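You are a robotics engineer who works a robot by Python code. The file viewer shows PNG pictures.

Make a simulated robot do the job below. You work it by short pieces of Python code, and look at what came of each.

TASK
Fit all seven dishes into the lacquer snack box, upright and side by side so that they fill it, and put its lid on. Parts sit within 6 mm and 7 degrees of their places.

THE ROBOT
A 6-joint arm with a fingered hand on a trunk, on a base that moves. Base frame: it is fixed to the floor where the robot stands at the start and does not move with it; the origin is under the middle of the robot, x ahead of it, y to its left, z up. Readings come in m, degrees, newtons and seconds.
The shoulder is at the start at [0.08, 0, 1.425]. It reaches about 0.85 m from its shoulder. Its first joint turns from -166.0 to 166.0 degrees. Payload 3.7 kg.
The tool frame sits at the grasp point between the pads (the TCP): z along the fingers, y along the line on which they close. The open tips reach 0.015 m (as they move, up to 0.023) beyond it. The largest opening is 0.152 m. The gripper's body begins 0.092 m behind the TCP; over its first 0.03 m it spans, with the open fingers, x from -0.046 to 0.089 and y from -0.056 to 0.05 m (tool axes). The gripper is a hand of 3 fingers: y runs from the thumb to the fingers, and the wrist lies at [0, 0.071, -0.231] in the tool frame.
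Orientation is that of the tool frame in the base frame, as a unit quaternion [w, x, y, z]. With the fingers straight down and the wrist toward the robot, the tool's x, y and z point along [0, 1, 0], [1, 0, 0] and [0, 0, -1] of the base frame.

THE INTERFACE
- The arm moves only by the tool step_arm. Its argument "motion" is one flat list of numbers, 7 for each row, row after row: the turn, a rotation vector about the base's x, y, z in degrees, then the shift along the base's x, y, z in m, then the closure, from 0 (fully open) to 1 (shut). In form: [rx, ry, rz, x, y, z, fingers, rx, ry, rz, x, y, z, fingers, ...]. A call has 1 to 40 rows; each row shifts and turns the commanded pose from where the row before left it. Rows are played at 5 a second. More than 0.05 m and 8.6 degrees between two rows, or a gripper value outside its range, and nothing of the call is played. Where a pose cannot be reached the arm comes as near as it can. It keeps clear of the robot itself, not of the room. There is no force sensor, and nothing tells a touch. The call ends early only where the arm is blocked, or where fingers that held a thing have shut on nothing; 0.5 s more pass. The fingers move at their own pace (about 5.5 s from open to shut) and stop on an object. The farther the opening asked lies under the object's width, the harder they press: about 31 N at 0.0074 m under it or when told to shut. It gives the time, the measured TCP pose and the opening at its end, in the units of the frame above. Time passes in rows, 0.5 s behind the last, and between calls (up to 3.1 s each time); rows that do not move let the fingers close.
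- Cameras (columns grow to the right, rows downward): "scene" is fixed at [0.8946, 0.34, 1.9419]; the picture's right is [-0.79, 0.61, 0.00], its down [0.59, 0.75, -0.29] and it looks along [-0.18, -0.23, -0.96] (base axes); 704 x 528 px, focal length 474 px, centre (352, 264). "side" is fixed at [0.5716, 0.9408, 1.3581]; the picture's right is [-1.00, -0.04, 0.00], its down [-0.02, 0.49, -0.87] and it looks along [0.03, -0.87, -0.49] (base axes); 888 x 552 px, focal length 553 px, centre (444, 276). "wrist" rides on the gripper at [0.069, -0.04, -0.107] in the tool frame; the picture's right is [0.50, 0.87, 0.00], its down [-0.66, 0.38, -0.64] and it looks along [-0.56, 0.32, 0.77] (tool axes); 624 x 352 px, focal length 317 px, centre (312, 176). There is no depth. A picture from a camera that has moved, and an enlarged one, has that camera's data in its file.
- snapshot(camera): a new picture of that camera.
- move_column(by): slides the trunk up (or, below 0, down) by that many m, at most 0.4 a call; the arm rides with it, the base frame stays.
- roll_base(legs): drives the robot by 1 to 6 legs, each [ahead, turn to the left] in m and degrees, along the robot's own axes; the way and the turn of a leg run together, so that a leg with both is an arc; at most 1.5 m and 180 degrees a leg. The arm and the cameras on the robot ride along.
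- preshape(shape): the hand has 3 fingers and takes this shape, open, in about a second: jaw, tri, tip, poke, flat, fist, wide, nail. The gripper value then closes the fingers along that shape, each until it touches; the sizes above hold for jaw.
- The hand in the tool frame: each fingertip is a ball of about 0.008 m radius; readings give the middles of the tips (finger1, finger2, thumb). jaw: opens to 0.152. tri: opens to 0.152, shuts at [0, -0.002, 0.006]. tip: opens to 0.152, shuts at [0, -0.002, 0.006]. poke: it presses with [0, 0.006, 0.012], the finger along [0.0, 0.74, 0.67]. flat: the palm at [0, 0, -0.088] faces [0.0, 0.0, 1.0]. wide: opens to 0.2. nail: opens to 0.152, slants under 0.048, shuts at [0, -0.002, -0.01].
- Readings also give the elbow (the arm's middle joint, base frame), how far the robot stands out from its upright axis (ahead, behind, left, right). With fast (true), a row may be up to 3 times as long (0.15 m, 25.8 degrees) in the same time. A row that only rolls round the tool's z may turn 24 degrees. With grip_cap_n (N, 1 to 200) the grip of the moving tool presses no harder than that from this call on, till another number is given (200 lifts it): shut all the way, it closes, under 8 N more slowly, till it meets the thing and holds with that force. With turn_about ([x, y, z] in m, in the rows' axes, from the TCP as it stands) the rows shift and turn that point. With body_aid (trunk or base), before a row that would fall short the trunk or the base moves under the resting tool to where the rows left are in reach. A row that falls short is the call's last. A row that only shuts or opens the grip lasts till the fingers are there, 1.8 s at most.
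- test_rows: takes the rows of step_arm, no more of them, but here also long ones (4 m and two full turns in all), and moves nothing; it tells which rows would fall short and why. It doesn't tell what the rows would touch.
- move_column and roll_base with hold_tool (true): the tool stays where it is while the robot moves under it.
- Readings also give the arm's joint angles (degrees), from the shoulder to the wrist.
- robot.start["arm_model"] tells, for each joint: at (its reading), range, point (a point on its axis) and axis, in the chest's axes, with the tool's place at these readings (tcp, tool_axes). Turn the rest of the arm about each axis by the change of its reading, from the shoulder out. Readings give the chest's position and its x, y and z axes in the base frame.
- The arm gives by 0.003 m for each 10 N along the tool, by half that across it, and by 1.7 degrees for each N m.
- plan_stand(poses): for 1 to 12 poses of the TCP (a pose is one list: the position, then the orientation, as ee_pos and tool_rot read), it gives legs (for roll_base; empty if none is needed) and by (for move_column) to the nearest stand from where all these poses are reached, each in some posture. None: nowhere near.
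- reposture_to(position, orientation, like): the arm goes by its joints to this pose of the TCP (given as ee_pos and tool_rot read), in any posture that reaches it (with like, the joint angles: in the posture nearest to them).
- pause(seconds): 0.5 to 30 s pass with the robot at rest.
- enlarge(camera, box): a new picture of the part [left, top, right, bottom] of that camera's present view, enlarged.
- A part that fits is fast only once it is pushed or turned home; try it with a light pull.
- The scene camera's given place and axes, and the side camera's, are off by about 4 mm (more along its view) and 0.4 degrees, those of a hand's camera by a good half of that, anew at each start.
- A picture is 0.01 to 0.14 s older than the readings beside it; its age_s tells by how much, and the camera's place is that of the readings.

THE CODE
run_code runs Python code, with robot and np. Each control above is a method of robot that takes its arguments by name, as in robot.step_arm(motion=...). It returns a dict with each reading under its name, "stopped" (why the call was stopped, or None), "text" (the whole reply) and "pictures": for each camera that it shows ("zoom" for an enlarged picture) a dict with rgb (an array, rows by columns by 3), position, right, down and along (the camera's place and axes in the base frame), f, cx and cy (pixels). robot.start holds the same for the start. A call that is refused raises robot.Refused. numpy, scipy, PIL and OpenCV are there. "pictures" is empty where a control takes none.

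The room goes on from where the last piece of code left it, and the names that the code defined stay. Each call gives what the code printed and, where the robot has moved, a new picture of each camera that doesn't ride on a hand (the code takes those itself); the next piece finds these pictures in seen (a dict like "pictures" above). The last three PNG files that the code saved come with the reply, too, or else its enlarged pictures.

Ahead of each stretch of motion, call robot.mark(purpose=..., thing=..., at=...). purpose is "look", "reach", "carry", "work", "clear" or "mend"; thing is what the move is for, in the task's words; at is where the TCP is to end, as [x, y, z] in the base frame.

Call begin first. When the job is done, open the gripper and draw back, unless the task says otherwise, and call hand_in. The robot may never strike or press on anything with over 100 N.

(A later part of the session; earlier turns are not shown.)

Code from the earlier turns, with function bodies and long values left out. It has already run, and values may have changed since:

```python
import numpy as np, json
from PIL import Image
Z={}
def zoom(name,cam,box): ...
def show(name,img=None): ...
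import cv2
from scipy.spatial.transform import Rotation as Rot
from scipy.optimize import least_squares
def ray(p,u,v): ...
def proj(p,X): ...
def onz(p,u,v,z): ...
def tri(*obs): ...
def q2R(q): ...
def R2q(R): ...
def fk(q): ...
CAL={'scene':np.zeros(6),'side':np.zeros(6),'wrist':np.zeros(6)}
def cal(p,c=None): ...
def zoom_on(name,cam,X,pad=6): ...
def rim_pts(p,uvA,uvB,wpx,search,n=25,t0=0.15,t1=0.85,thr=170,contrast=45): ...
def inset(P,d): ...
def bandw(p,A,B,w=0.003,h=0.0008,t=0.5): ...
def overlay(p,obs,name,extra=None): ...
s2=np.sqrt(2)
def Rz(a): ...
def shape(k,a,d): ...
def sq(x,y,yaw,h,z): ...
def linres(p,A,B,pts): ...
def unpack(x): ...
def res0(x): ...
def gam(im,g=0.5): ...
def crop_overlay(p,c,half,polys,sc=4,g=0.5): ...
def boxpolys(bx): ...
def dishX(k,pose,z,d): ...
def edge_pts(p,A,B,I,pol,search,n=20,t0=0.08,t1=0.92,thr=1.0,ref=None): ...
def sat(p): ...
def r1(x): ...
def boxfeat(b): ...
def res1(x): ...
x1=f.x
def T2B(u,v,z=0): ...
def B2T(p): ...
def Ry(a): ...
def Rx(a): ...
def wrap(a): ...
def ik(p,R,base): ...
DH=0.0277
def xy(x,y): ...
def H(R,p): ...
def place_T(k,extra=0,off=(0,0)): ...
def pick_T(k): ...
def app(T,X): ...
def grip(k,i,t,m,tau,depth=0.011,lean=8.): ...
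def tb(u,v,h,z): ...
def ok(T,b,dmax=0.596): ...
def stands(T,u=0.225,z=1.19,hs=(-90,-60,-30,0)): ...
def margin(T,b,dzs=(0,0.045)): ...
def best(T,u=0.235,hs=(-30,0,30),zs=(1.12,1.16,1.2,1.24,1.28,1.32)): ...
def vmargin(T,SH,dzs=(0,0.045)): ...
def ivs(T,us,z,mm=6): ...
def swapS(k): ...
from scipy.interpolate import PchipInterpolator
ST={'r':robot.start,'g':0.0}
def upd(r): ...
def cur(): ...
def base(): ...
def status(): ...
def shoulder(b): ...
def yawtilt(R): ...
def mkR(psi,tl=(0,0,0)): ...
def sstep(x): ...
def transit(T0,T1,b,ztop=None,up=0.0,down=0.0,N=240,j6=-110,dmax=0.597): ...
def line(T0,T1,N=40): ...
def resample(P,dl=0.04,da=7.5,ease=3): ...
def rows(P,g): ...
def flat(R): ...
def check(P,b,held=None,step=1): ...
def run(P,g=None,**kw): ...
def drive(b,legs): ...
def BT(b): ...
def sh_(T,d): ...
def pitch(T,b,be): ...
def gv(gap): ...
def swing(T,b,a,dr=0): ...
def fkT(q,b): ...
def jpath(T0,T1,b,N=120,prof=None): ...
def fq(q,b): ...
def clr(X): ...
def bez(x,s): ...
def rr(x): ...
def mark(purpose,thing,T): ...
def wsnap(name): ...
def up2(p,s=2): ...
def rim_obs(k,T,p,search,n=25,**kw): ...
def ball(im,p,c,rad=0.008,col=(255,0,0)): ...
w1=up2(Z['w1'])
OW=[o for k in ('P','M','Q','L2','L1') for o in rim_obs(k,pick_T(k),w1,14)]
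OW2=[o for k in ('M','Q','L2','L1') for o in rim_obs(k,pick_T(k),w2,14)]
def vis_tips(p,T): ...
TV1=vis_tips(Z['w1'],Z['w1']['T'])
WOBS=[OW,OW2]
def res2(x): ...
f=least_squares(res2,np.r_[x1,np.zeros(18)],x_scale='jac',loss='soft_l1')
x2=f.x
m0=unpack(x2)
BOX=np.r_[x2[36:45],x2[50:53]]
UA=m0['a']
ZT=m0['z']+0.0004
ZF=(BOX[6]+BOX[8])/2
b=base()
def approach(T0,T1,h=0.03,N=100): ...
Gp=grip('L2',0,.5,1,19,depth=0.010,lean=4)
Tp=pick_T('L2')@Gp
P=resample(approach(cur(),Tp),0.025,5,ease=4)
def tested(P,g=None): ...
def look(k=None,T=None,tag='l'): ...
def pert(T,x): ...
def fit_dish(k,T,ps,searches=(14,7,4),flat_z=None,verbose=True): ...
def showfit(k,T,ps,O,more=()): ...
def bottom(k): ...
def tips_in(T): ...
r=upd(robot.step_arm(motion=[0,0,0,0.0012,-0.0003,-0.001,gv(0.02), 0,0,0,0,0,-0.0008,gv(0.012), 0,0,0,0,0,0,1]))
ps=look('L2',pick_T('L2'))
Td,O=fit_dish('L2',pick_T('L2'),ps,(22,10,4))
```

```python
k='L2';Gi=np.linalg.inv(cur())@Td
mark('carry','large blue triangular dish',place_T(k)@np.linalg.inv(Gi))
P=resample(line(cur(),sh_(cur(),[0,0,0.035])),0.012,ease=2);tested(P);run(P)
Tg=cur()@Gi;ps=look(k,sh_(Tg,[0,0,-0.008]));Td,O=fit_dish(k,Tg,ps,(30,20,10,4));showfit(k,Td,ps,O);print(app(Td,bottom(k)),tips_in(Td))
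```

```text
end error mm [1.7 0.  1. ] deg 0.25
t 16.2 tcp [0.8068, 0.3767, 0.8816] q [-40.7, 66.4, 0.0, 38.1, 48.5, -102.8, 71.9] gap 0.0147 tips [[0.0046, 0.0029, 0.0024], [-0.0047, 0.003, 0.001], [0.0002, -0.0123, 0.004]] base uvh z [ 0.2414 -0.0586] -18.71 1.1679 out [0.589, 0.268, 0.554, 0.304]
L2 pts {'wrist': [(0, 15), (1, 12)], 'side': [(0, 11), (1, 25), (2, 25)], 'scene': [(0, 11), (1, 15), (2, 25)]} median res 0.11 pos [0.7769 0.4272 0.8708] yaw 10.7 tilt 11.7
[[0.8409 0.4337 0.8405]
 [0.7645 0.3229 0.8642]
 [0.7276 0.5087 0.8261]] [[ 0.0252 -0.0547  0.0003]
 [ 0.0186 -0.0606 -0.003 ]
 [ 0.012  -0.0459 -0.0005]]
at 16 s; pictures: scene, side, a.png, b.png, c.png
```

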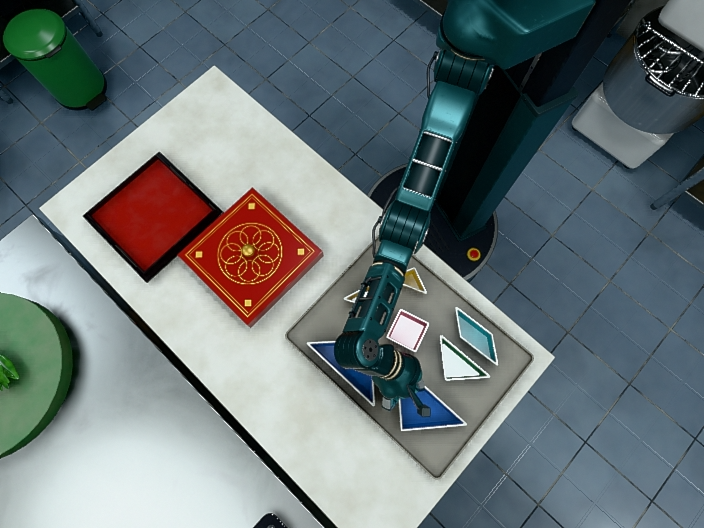

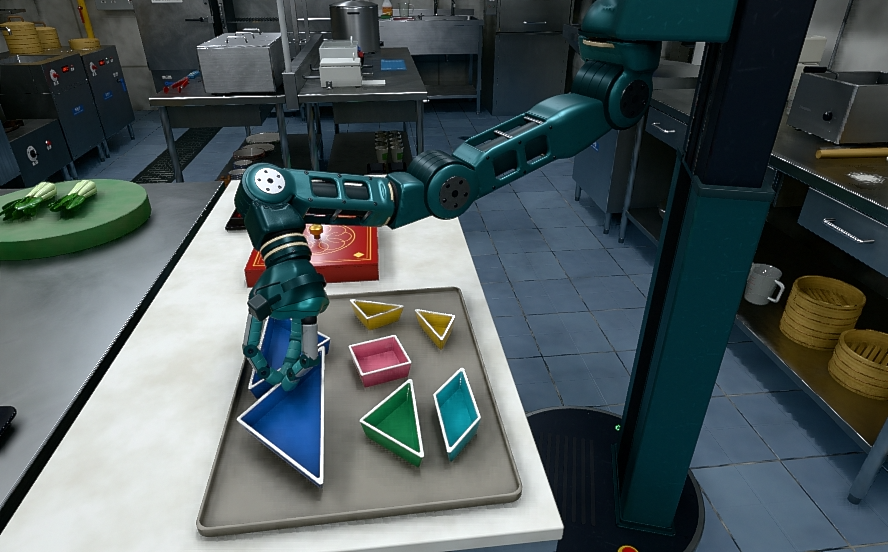

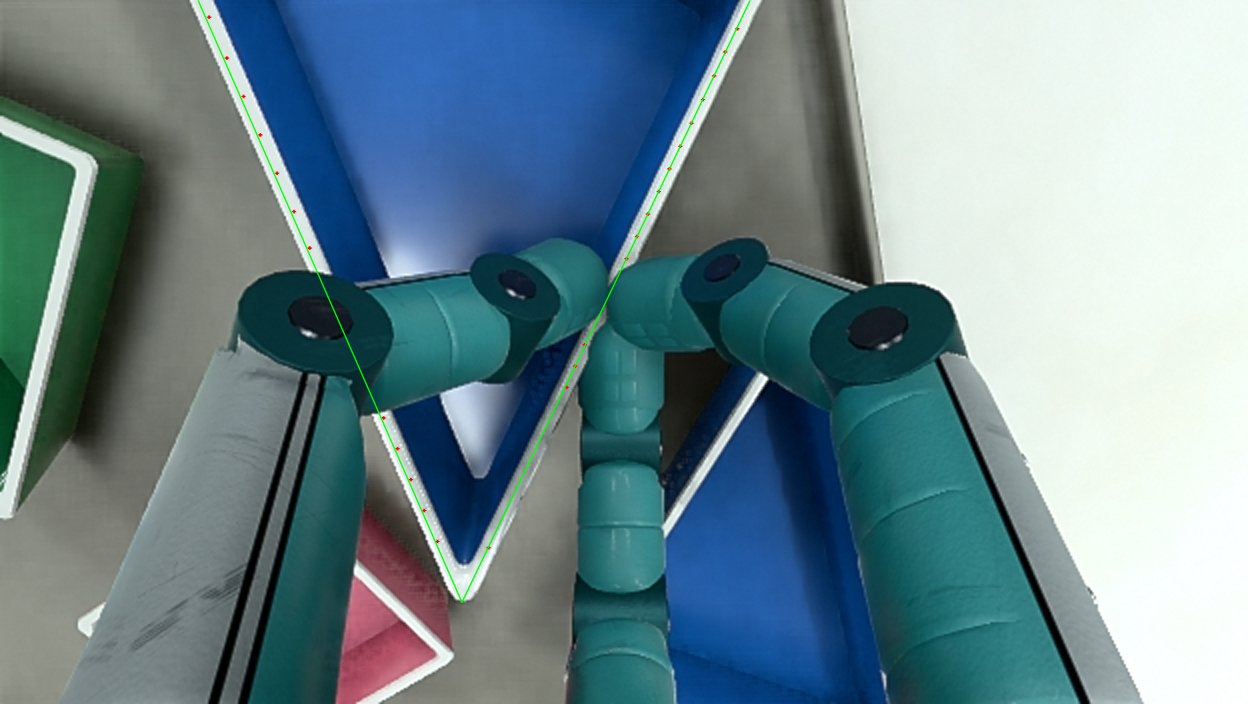

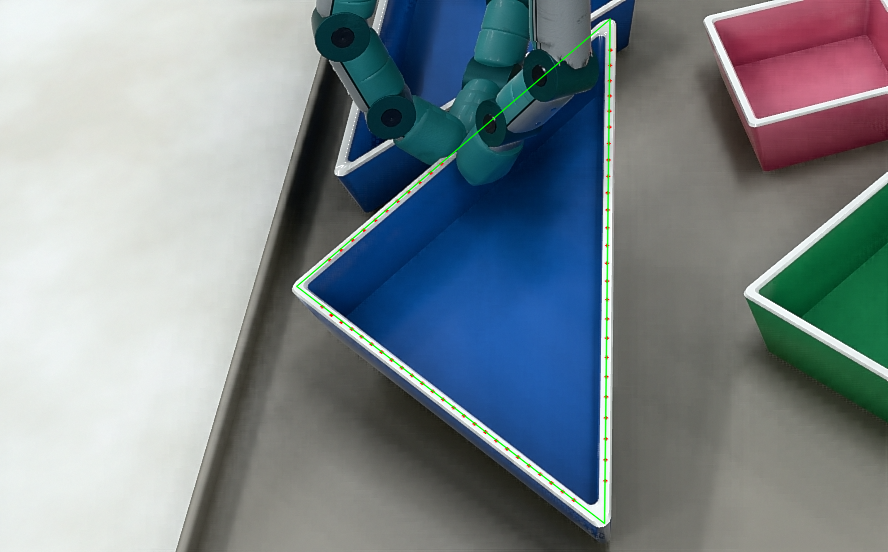

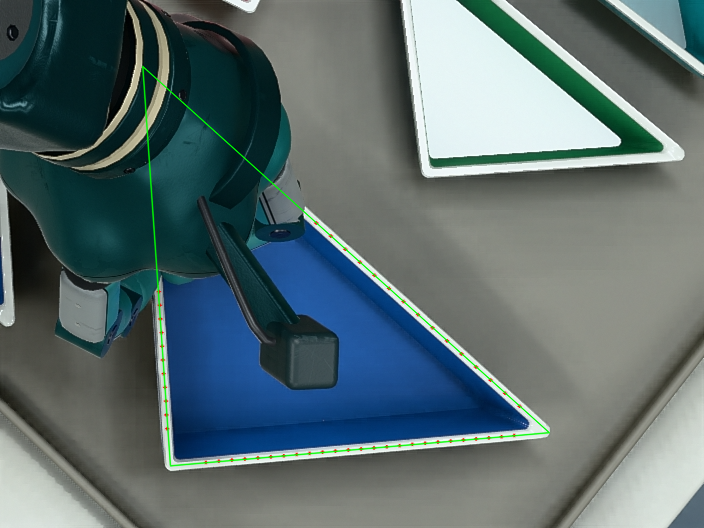

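```python
ps=look(k,Td);print(ST['r']['text']);Td,O=fit_dish(k,Td,ps,(30,20,10,4));showfit(k,Td,ps,O);print(app(Td,bottom(k)),tips_in(Td))
p=zoom_on('t','side',app(cur(),[[0,0,0]]));c=proj(cal(p),cur()[:3,3]);im=gam(p['rgb'],.7)
for t in app(cur(),ST['r']['fingertips']): ball(im,p,t)
Image.fromarray(cv2.resize(im[100:450,250:650],None,fx=2.5,fy=2.5,interpolation=cv2.INTER_CUBIC)).save('c.png')
```

```text
clock: 16.2
ee_pos: [0.8068, 0.3767, 0.8816]
tool_rot: [-0.105, 0.878, 0.448, 0.13]
finger_gap: 0.0147
shape: jaw
fingertips: [[0.0046, 0.0029, 0.0024], [-0.0047, 0.003, 0.001], [0.0002, -0.0123, 0.004]]
joint angles: [-40.7, 66.4, 0.0, 38.1, 48.5, -102.8, 71.9]
elbow: [0.6095, 0.1328, 1.0618]
joints allow a turn about the tool's z of: [90.0, -10.0]
trunk travel left (down, up): [-0.528, 0.312]
robot x, y, heading: [0.2476, -0.019, -10.0]
stands out: [0.589, 0.268, 0.554, 0.304]
chest position: [0.2475, -0.0212, 1.1679]
chest axes: [[0.9849, -0.173, -0.0002], [0.173, 0.9849, -0.0004], [0.0003, 0.0003, 1.0]]
L2 pts {'wrist': [(0, 14), (1, 12)], 'side': [(0, 11), (1, 25), (2, 25)], 'scene': [(0, 10), (1, 15), (2, 25)]} median res 0.20 pos [0.7769 0.4272 0.8705] yaw 10.7 tilt 12.0
[[0.8409 0.4336 0.8402]
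 [0.7645 0.3229 0.8645]
 [0.7277 0.5085 0.8254]] [[ 0.0252 -0.0548  0.0002]
 [ 0.0186 -0.0607 -0.003 ]
 [ 0.012  -0.046  -0.0005]]
at 16 s; pictures: a.png, b.png, c.png
```

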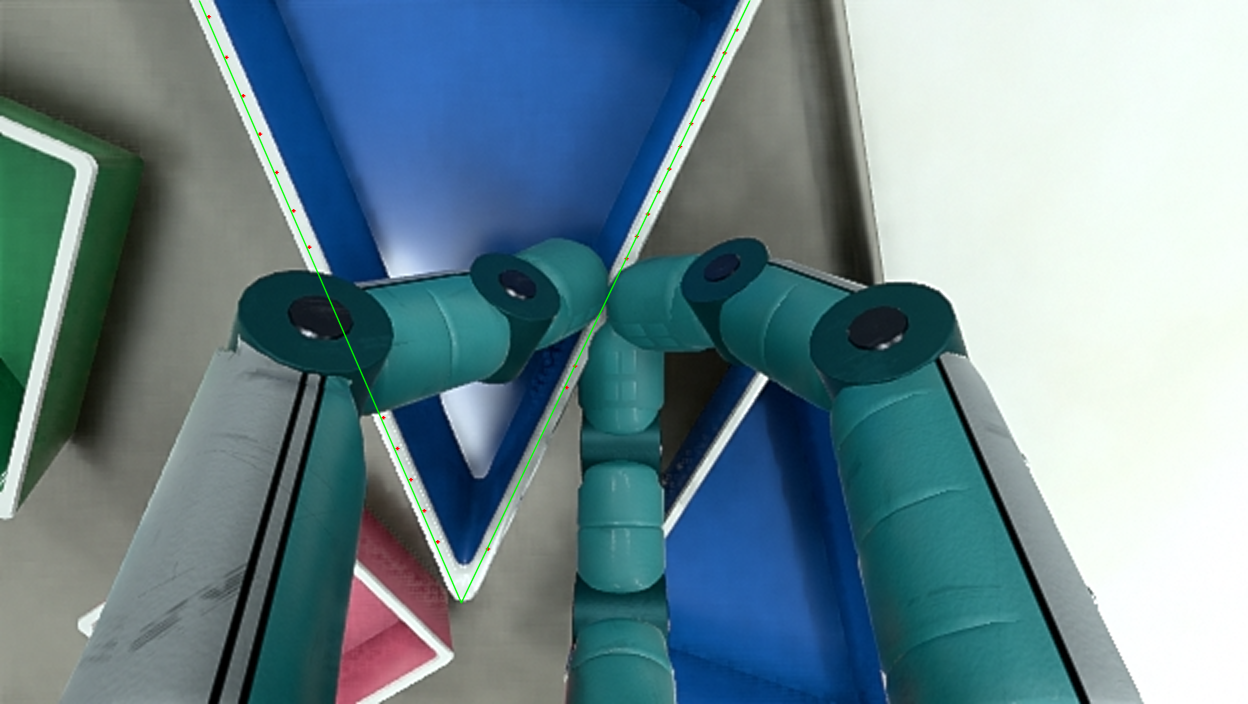

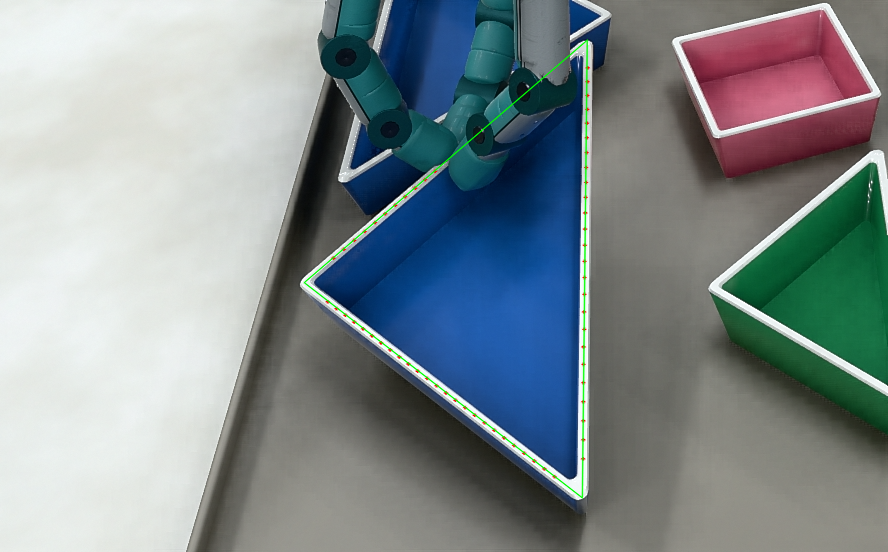

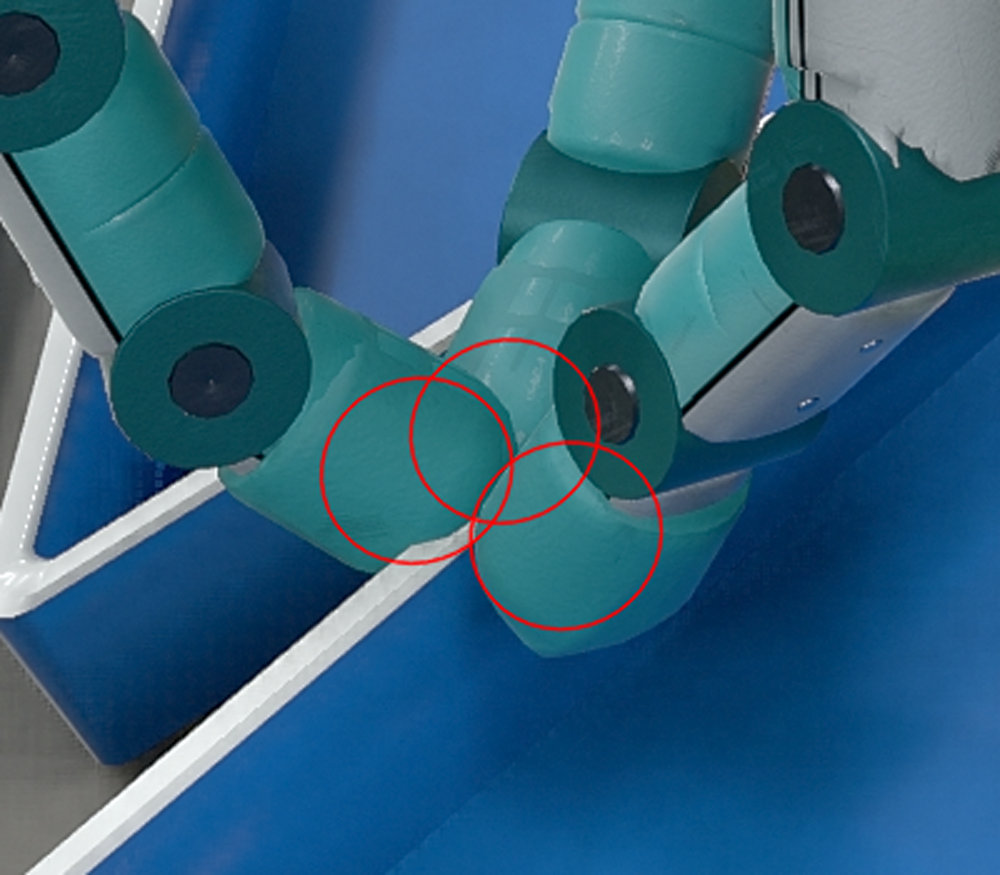

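```python
Z['slip_w'],Z['slip_sd'],Z['slip_sc']=ps;Tslip=Td.copy()
mark('mend','large blue triangular dish',sh_(cur(),[0,0,-0.025]))
r=upd(robot.step_arm(motion=[0,0,0,0,0,-0.011,1, 0,0,0,0,0,-0.009,1, 0,0,0,0,0,-0.005,1]));status()
ps=look(k,pick_T(k));Td,O=fit_dish(k,pick_T(k),ps,(30,20,10,4));showfit(k,Td,ps,O);print(app(Td,bottom(k)),tips_in(Td),tips_in(Td)@[.7071,-.7071,0])
```

```text
t 17.2 tcp [0.8067, 0.3764, 0.8589] q [-40.5, 65.8, 0.0, 33.8, 48.5, -99.7, 68.1] gap 0.0146 tips [[0.0049, 0.0038, 0.0007], [-0.0047, 0.003, 0.001], [0.0002, -0.0123, 0.004]] base uvh z [ 0.241  -0.0588] -18.71 1.168 out [0.59, 0.268, 0.553, 0.304]
L2 pts {'wrist': [(0, 13), (1, 10)], 'side': [(0, 11), (1, 25), (2, 25)], 'scene': [(0, 10), (1, 16), (2, 25)]} median res 0.19 pos [0.7767 0.4275 0.8546] yaw 11.4 tilt 5.2
[[0.8395 0.4382 0.823 ]
 [0.7644 0.3248 0.8353]
 [0.7255 0.5136 0.8224]] [[ 0.0251 -0.0558  0.0028]
 [ 0.0181 -0.0609 -0.0014]
 [ 0.0117 -0.0459 -0.0008]] [0.0572 0.0559 0.0407]
at 17 s; pictures: scene, side, a.png, b.png, c.png
```

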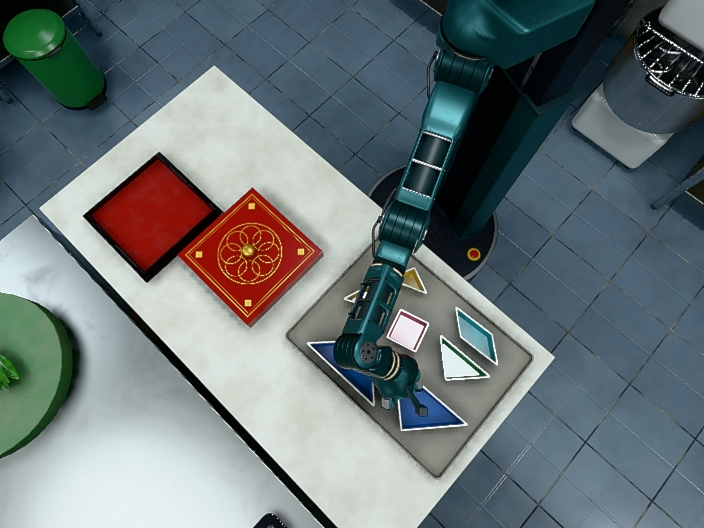

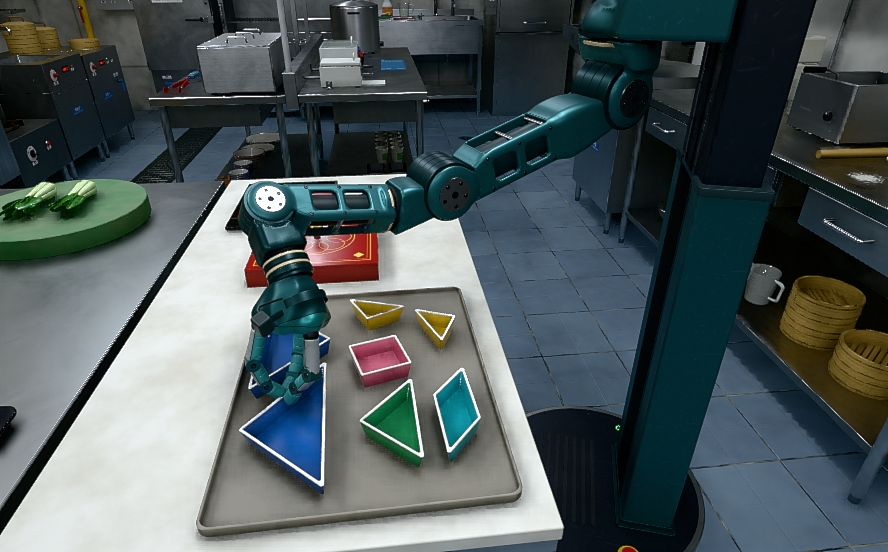

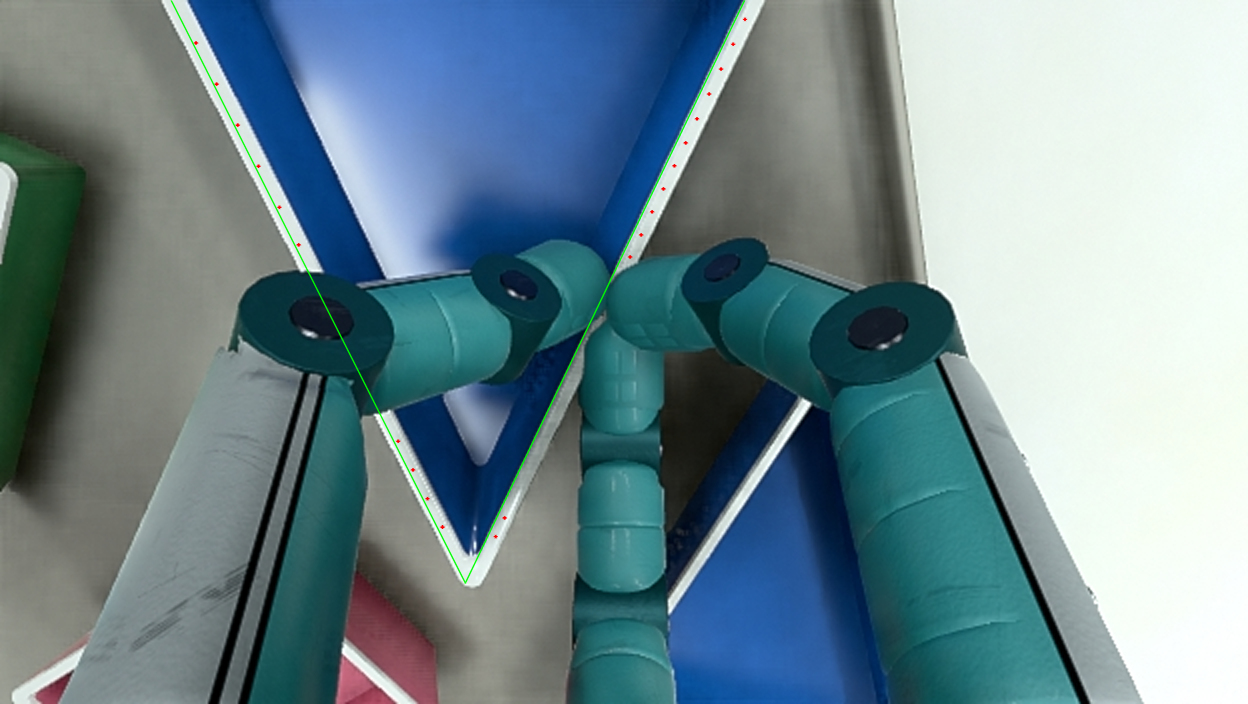

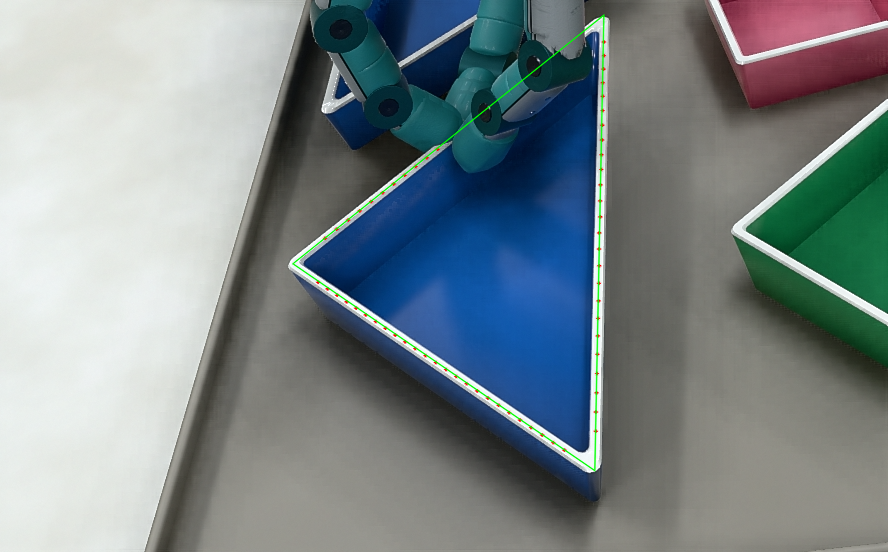

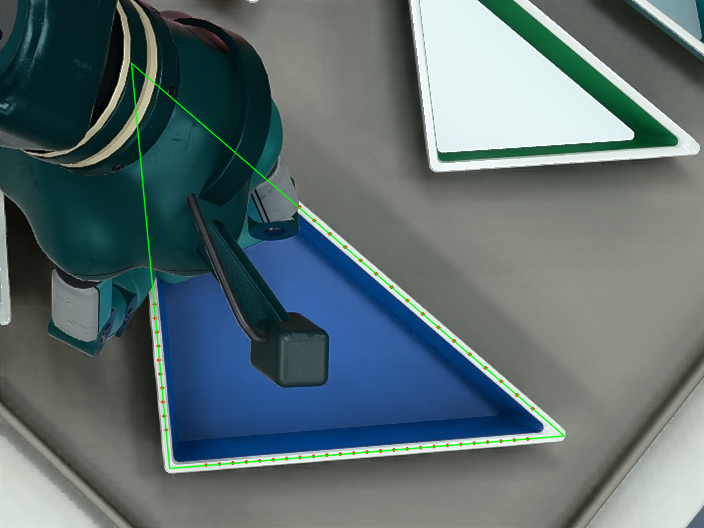

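```python
mark('mend','large blue triangular dish',sh_(cur(),[0,0,-0.005]))
r=upd(robot.step_arm(motion=[0,0,0,0,0,-0.003,1, 0,0,0,0,0,-0.0025,1, 0,0,0,0,0,0,1, 0,0,0,0,0,0,gv(0.03)]));ST['g']=gv(0.03);status()
ps=look(k,pick_T(k));Td,O=fit_dish(k,pick_T(k),ps,(20,10,4));showfit(k,Td,ps,O);print(app(Td,bottom(k)),tips_in(Td),tips_in(Td)@[.7071,-.7071,0])
# inner floor corner and outer foot of the square dish, for the wall profile
for nm,o in [('floor',((cal(w1),(843,436)),(cal(Z['sc_all']),(309,242)))),('foot',((cal(w1),(683,432)),(cal(Z['Q_side']),(613,405))))]:
    X,e=tri(*o);Y=app(np.linalg.inv(pick_T('Q')),X);print(nm,Y,e,UA*s2/2-abs(Y[:2]))
```

```text
t 19.0 tcp [0.806, 0.3771, 0.8508] q [-40.7, 66.1, 0.0, 31.8, 48.1, -98.5, 67.0] gap 0.0307 tips [[0.0196, 0.012, 0.0059], [-0.0201, 0.0124, 0.0065], [0.0, -0.0231, 0.0062]] base uvh z [ 0.2411 -0.0589] -18.7 1.1679 out [0.59, 0.268, 0.554, 0.304]
L2 pts {'wrist': [(0, 25), (1, 13)], 'side': [(0, 17), (1, 25), (2, 25)], 'scene': [(0, 13), (1, 14), (2, 25)]} median res 0.18 pos [0.7761 0.4275 0.8509] yaw 11.8 tilt 0.5
[[0.8401 0.4407 0.823 ]
 [0.7653 0.3264 0.824 ]
 [0.7258 0.5155 0.8226]] [[ 0.0422 -0.0504 -0.0004]
 [ 0.0144 -0.0752 -0.0142]
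 [ 0.0045 -0.0368 -0.0044]] [0.0654 0.0634 0.0293]
floor [ 0.0298 -0.033  -0.0271] [0.0009, 0.0009] [0.009  0.0059]
foot [-0.0326  0.0317 -0.0286] [0.0007, 0.0007] [0.0062 0.0072]
at 19 s; pictures: scene, side, a.png, b.png, c.png
```

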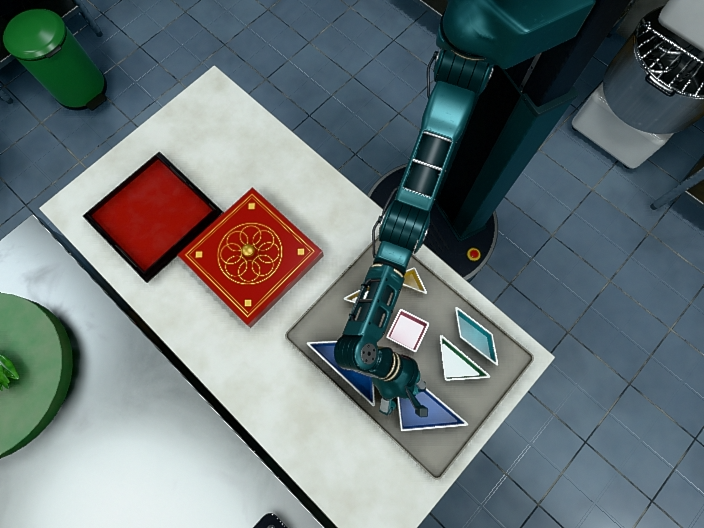

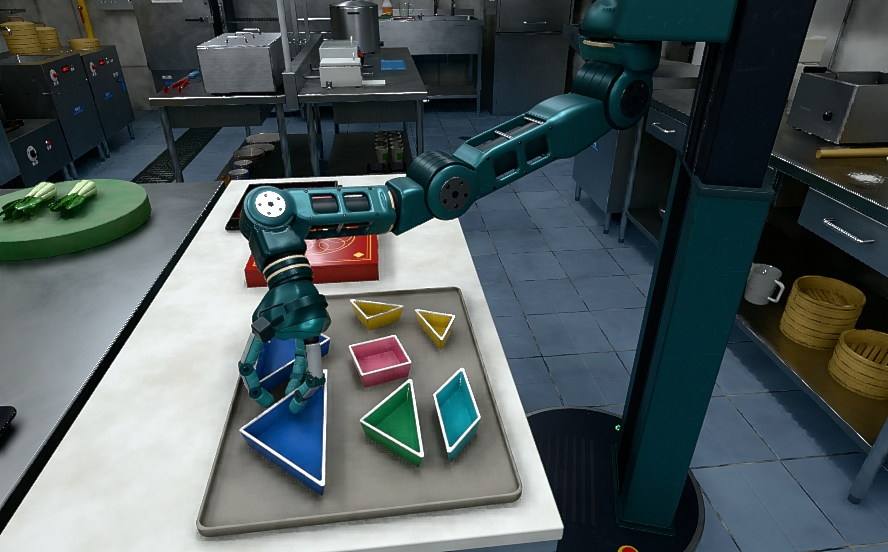

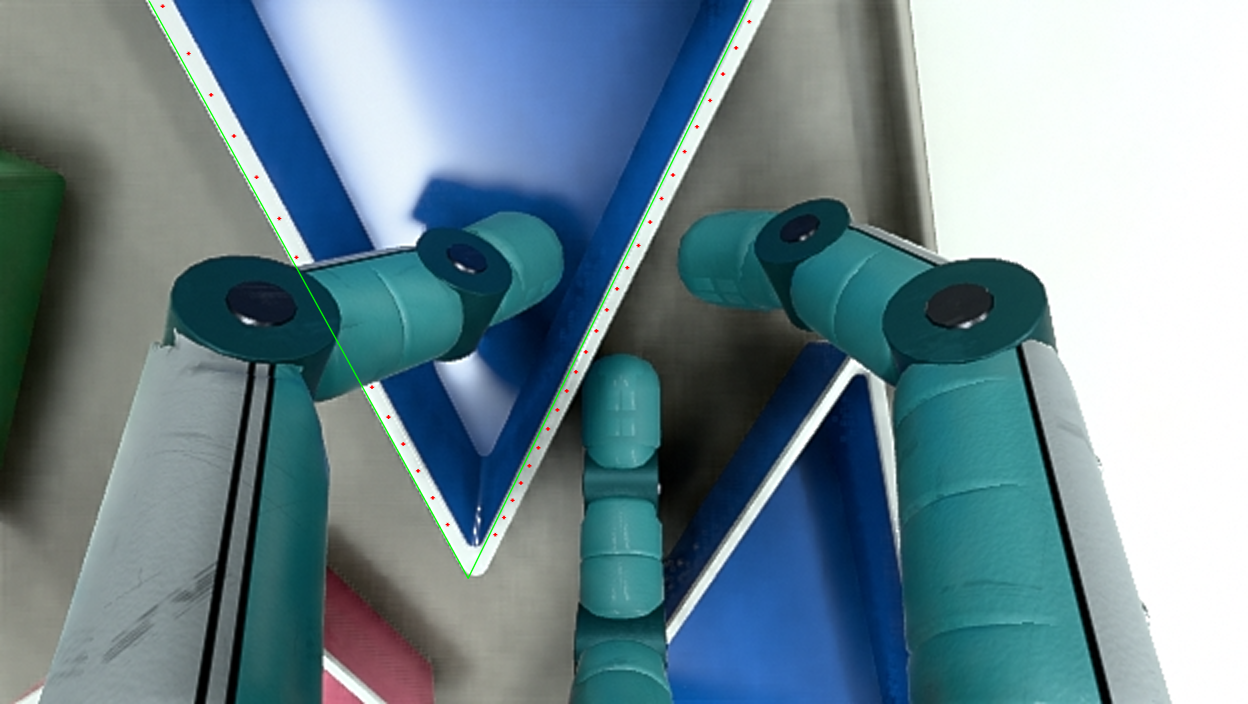

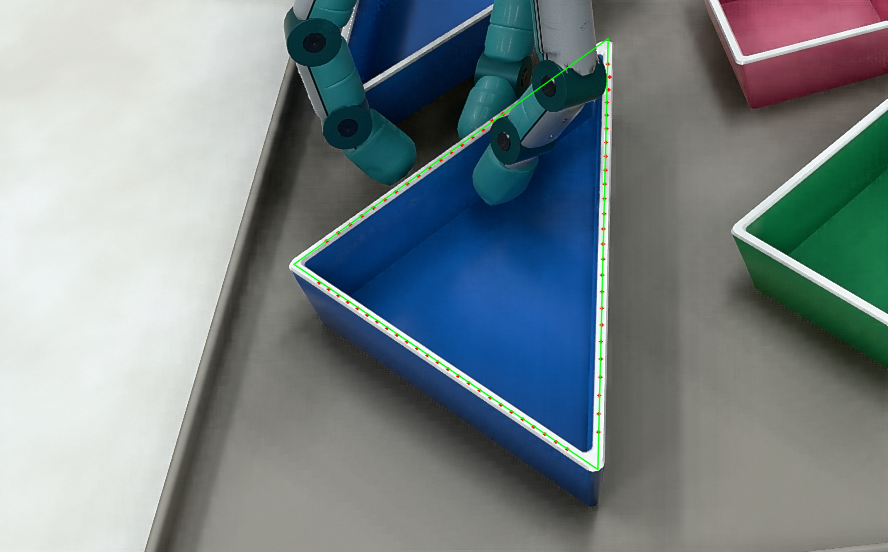

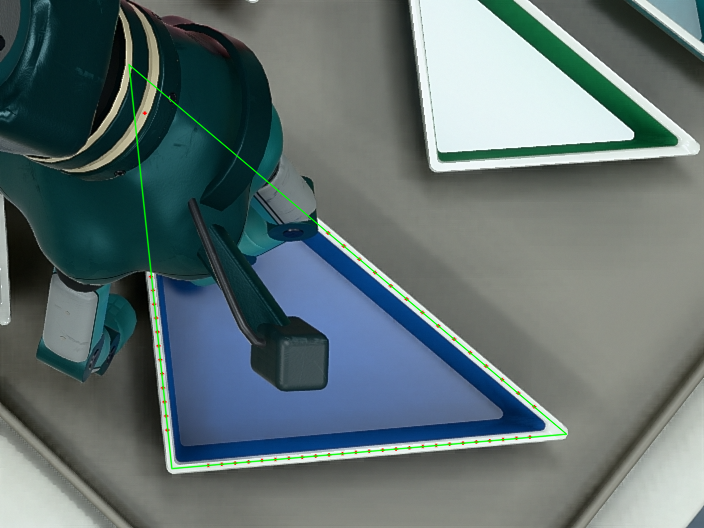

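```python
def meas(): return H(q2R(ST['r']['tool_rot']),ST['r']['ee_pos'])
ST['cmd']=sh_(meas(),[0.0002,-0.0004,0.001])
def cur(): return ST['cmd'].copy()
def blend(T,w=0.25):
    M=meas();ST['cmd']=H(Rot.from_rotvec(Rot.from_matrix(M[:3,:3]@T[:3,:3].T).as_rotvec()*w).as_matrix()@T[:3,:3],T[:3,3]*(1-w)+M[:3,3]*w)
def run(P,g=None,**kw):
    R=rows(P,ST['g'] if g is None else g)
    for i in range(0,len(R),40):
        r=upd(robot.step_arm(motion=flat(R[i:i+40]),**kw));ST['g']=R[min(i+39,len(R)-1)][6]
        if r['stopped']: print(r['text']);break
    e=np.linalg.inv(P[-1])@meas();d=(meas()[:3,3]-P[-1][:3,3])*1000;a=np.degrees(Rot.from_matrix(e[:3,:3]).magnitude())
    print('rows',len(R),'end error mm',np.round(d,1),'deg %.2f'%a);blend(P[-1],1 if r['stopped'] or abs(d).max()>5 else .25);status()
    if r['stopped']: raise RuntimeError(r['stopped'])
    return r
Td,O=fit_dish(k,Td,ps[1:],(6,4),flat_z=ZT);m0['D'][k]=np.array([Td[0,3],Td[1,3],np.degrees(np.arctan2(Td[1,0],Td[0,0]))])
PINCH=np.array([0,-0.0035,0.004])
Gp=grip('L2',0,.47,1,20,depth=0.0125,lean=4);Tp=pick_T('L2')@Gp;b=base()
P=line(cur(),Tp,4);P=[P[0]]+P+[Tp];check(P,b,step=5);g=[gv(0.021)]+[gv(0.018)]*3+[1];tested(P,g)
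mark('mend','large blue triangular dish',Tp);run(P,g)
for i in range(2):
    upd(robot.pause(seconds=0.7));status()
ps=look(k,pick_T(k));Td,O=fit_dish(k,pick_T(k),ps,(22,10,4));showfit(k,Td,ps,O);print(app(Td,bottom(k)),tips_in(Td),tips_in(Td)@[.7071,-.7071,0])
```

```text
L2 pts {'wrist': [], 'side': [(0, 17), (1, 25), (2, 25)], 'scene': [(0, 12), (1, 14), (2, 25)]} median res 0.10 pos [0.776  0.4275 0.8511] yaw 11.7 tilt 0.0
0 uvz [0.854 0.25  0.852] tilt 19 q [-41.  66.  32.  48. -99.  67.] D 0.599 elz 1.06 
5 uvz [0.856 0.255 0.842] tilt 20 q [-41.  69.  24.  48. -96.  61.] D 0.604 elz 1.08 
rows 5 end error mm [0.5 1.5 1.4] deg 0.23
t 22.3 tcp [0.8077, 0.3834, 0.8435] q [-40.8, 68.2, 0.0, 25.2, 48.0, -96.1, 61.5] gap 0.0053 tips [[0.0056, 0.0042, 0.0058], [-0.0063, 0.0027, 0.0041], [0.0001, -0.0112, 0.006]] base uvh z [ 0.2408 -0.0589] -18.71 1.1679 out [0.59, 0.268, 0.556, 0.304]
t 23.0 tcp [0.8077, 0.3834, 0.8435] q [-40.8, 68.2, 0.0, 25.2, 48.0, -96.1, 61.5] gap 0.0053 tips [[0.0056, 0.0042, 0.0058], [-0.0063, 0.0027, 0.0041], [0.0001, -0.0112, 0.006]] base uvh z [ 0.2408 -0.0589] -18.71 1.1679 out [0.591, 0.268, 0.556, 0.304]
t 23.7 tcp [0.8076, 0.3834, 0.8435] q [-40.8, 68.2, 0.0, 25.2, 48.0, -96.1, 61.5] gap 0.0052 tips [[0.0056, 0.0042, 0.0058], [-0.0063, 0.0027, 0.0041], [0.0001, -0.0112, 0.006]] base uvh z [ 0.2408 -0.0589] -18.71 1.1679 out [0.591, 0.268, 0.556, 0.304]
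L2 pts {'wrist': [(0, 25), (1, 10)], 'side': [(0, 15), (1, 25), (2, 25)], 'scene': [(0, 12), (1, 16), (2, 25)]} median res 0.22 pos [0.7758 0.4271 0.8508] yaw 11.5 tilt 0.4
[[0.84   0.4399 0.8231]
 [0.7645 0.326  0.8237]
 [0.7261 0.5154 0.8224]] [[ 0.03   -0.0477 -0.0124]
 [ 0.0205 -0.0549 -0.0149]
 [ 0.0154 -0.0404 -0.0134]] [0.0549 0.0533 0.0394]
at 24 s; pictures: scene, side, a.png, b.png, c.png
```

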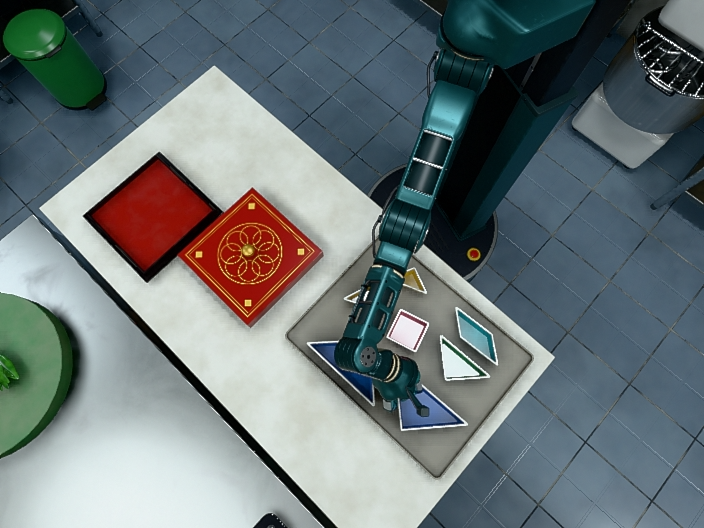

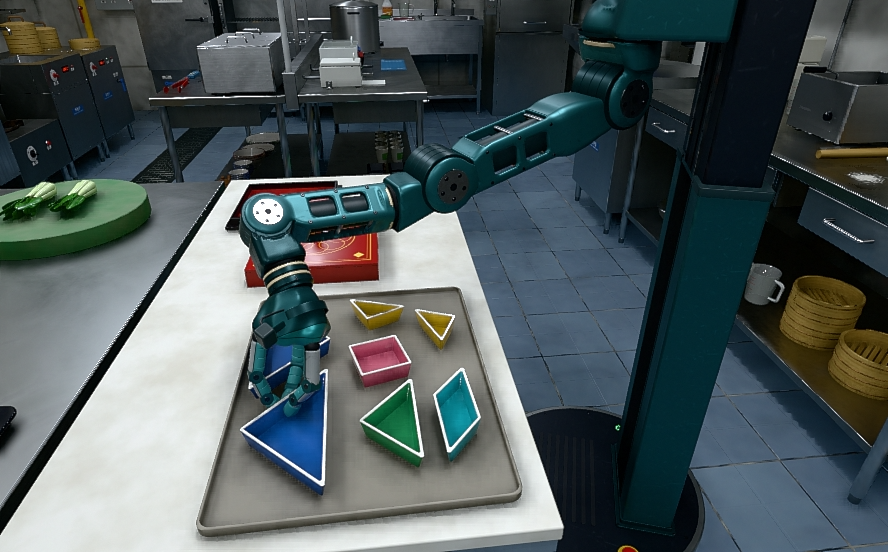

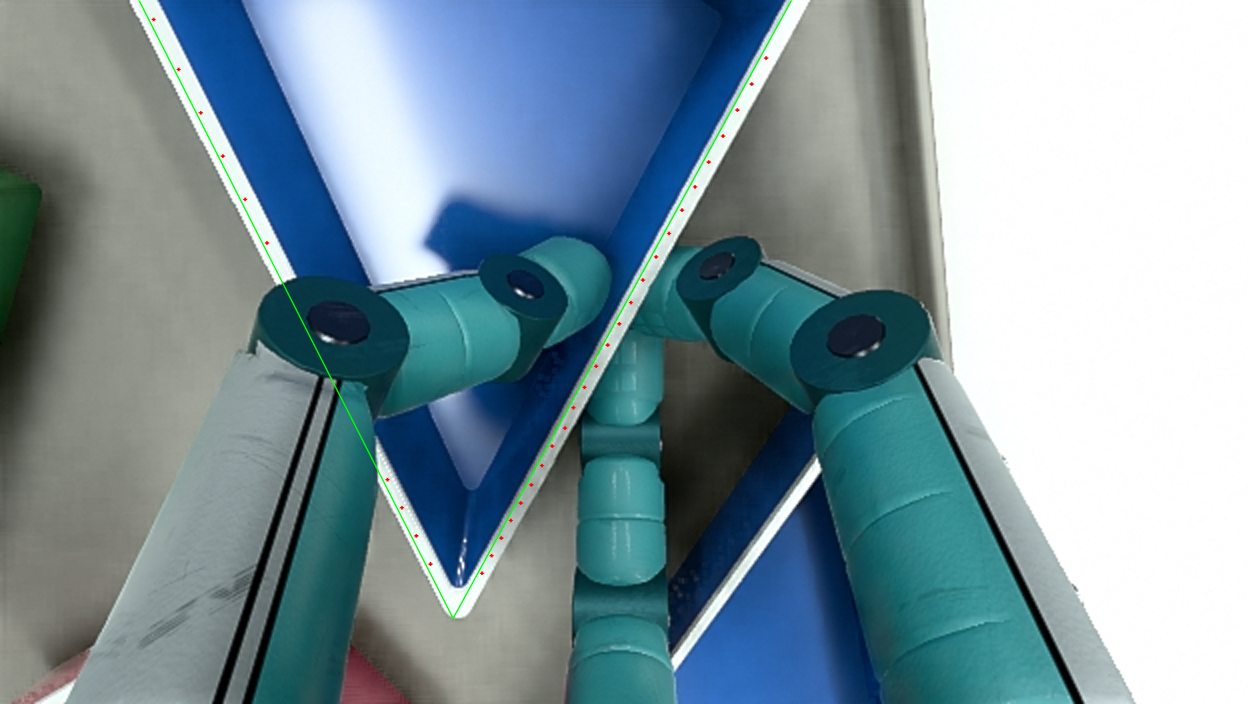

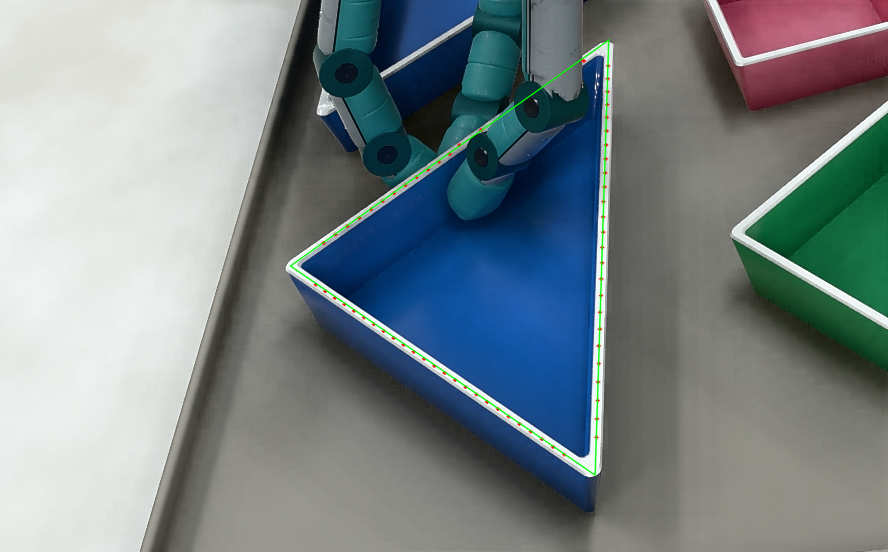

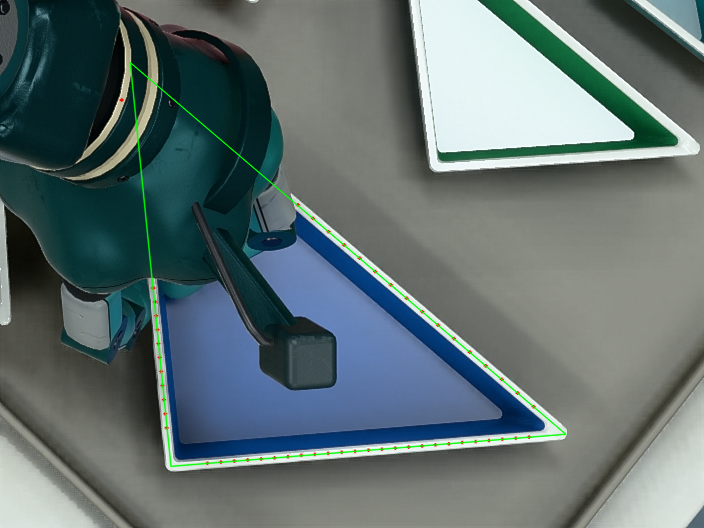

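```python
Gi=np.linalg.inv(cur())@Td
mark('carry','large blue triangular dish',place_T(k)@np.linalg.inv(Gi))
P=resample(line(cur(),sh_(cur(),[0,0,0.02])),0.007,ease=2);run(P)
Tg=cur()@Gi;ps=look(k,sh_(Tg,[0,0,-0.005]));Td,O=fit_dish(k,Tg,ps,(30,20,10,4));showfit(k,Td,ps,O);print(app(Td,bottom(k)),tips_in(Td),tips_in(Td)@[.7071,-.7071,0])
```

```text
rows 5 end error mm [-1.   0.2 -1.6] deg 0.36
t 25.2 tcp [0.8064, 0.3825, 0.8609] q [-41.0, 67.7, 0.0, 30.5, 47.9, -99.3, 65.2] gap 0.0046 tips [[0.0065, 0.0029, 0.0045], [-0.0063, 0.0027, 0.0041], [0.0005, -0.0112, 0.0066]] base uvh z [ 0.2413 -0.0586] -18.71 1.1679 out [0.59, 0.268, 0.557, 0.304]
L2 pts {'wrist': [(0, 18), (1, 11)], 'side': [(0, 13), (1, 25), (2, 25)], 'scene': [(0, 12), (1, 16), (2, 25)]} median res 0.17 pos [0.7751 0.4278 0.8622] yaw 11.3 tilt 6.9
[[0.8417 0.4384 0.8395]
 [0.7655 0.3251 0.8415]
 [0.729  0.5139 0.8233]] [[ 0.0295 -0.0467 -0.009 ]
 [ 0.0204 -0.0547 -0.0131]
 [ 0.0156 -0.0399 -0.0104]] [0.0539 0.053  0.0393]
at 25 s; pictures: scene, side, a.png, b.png, c.png
```

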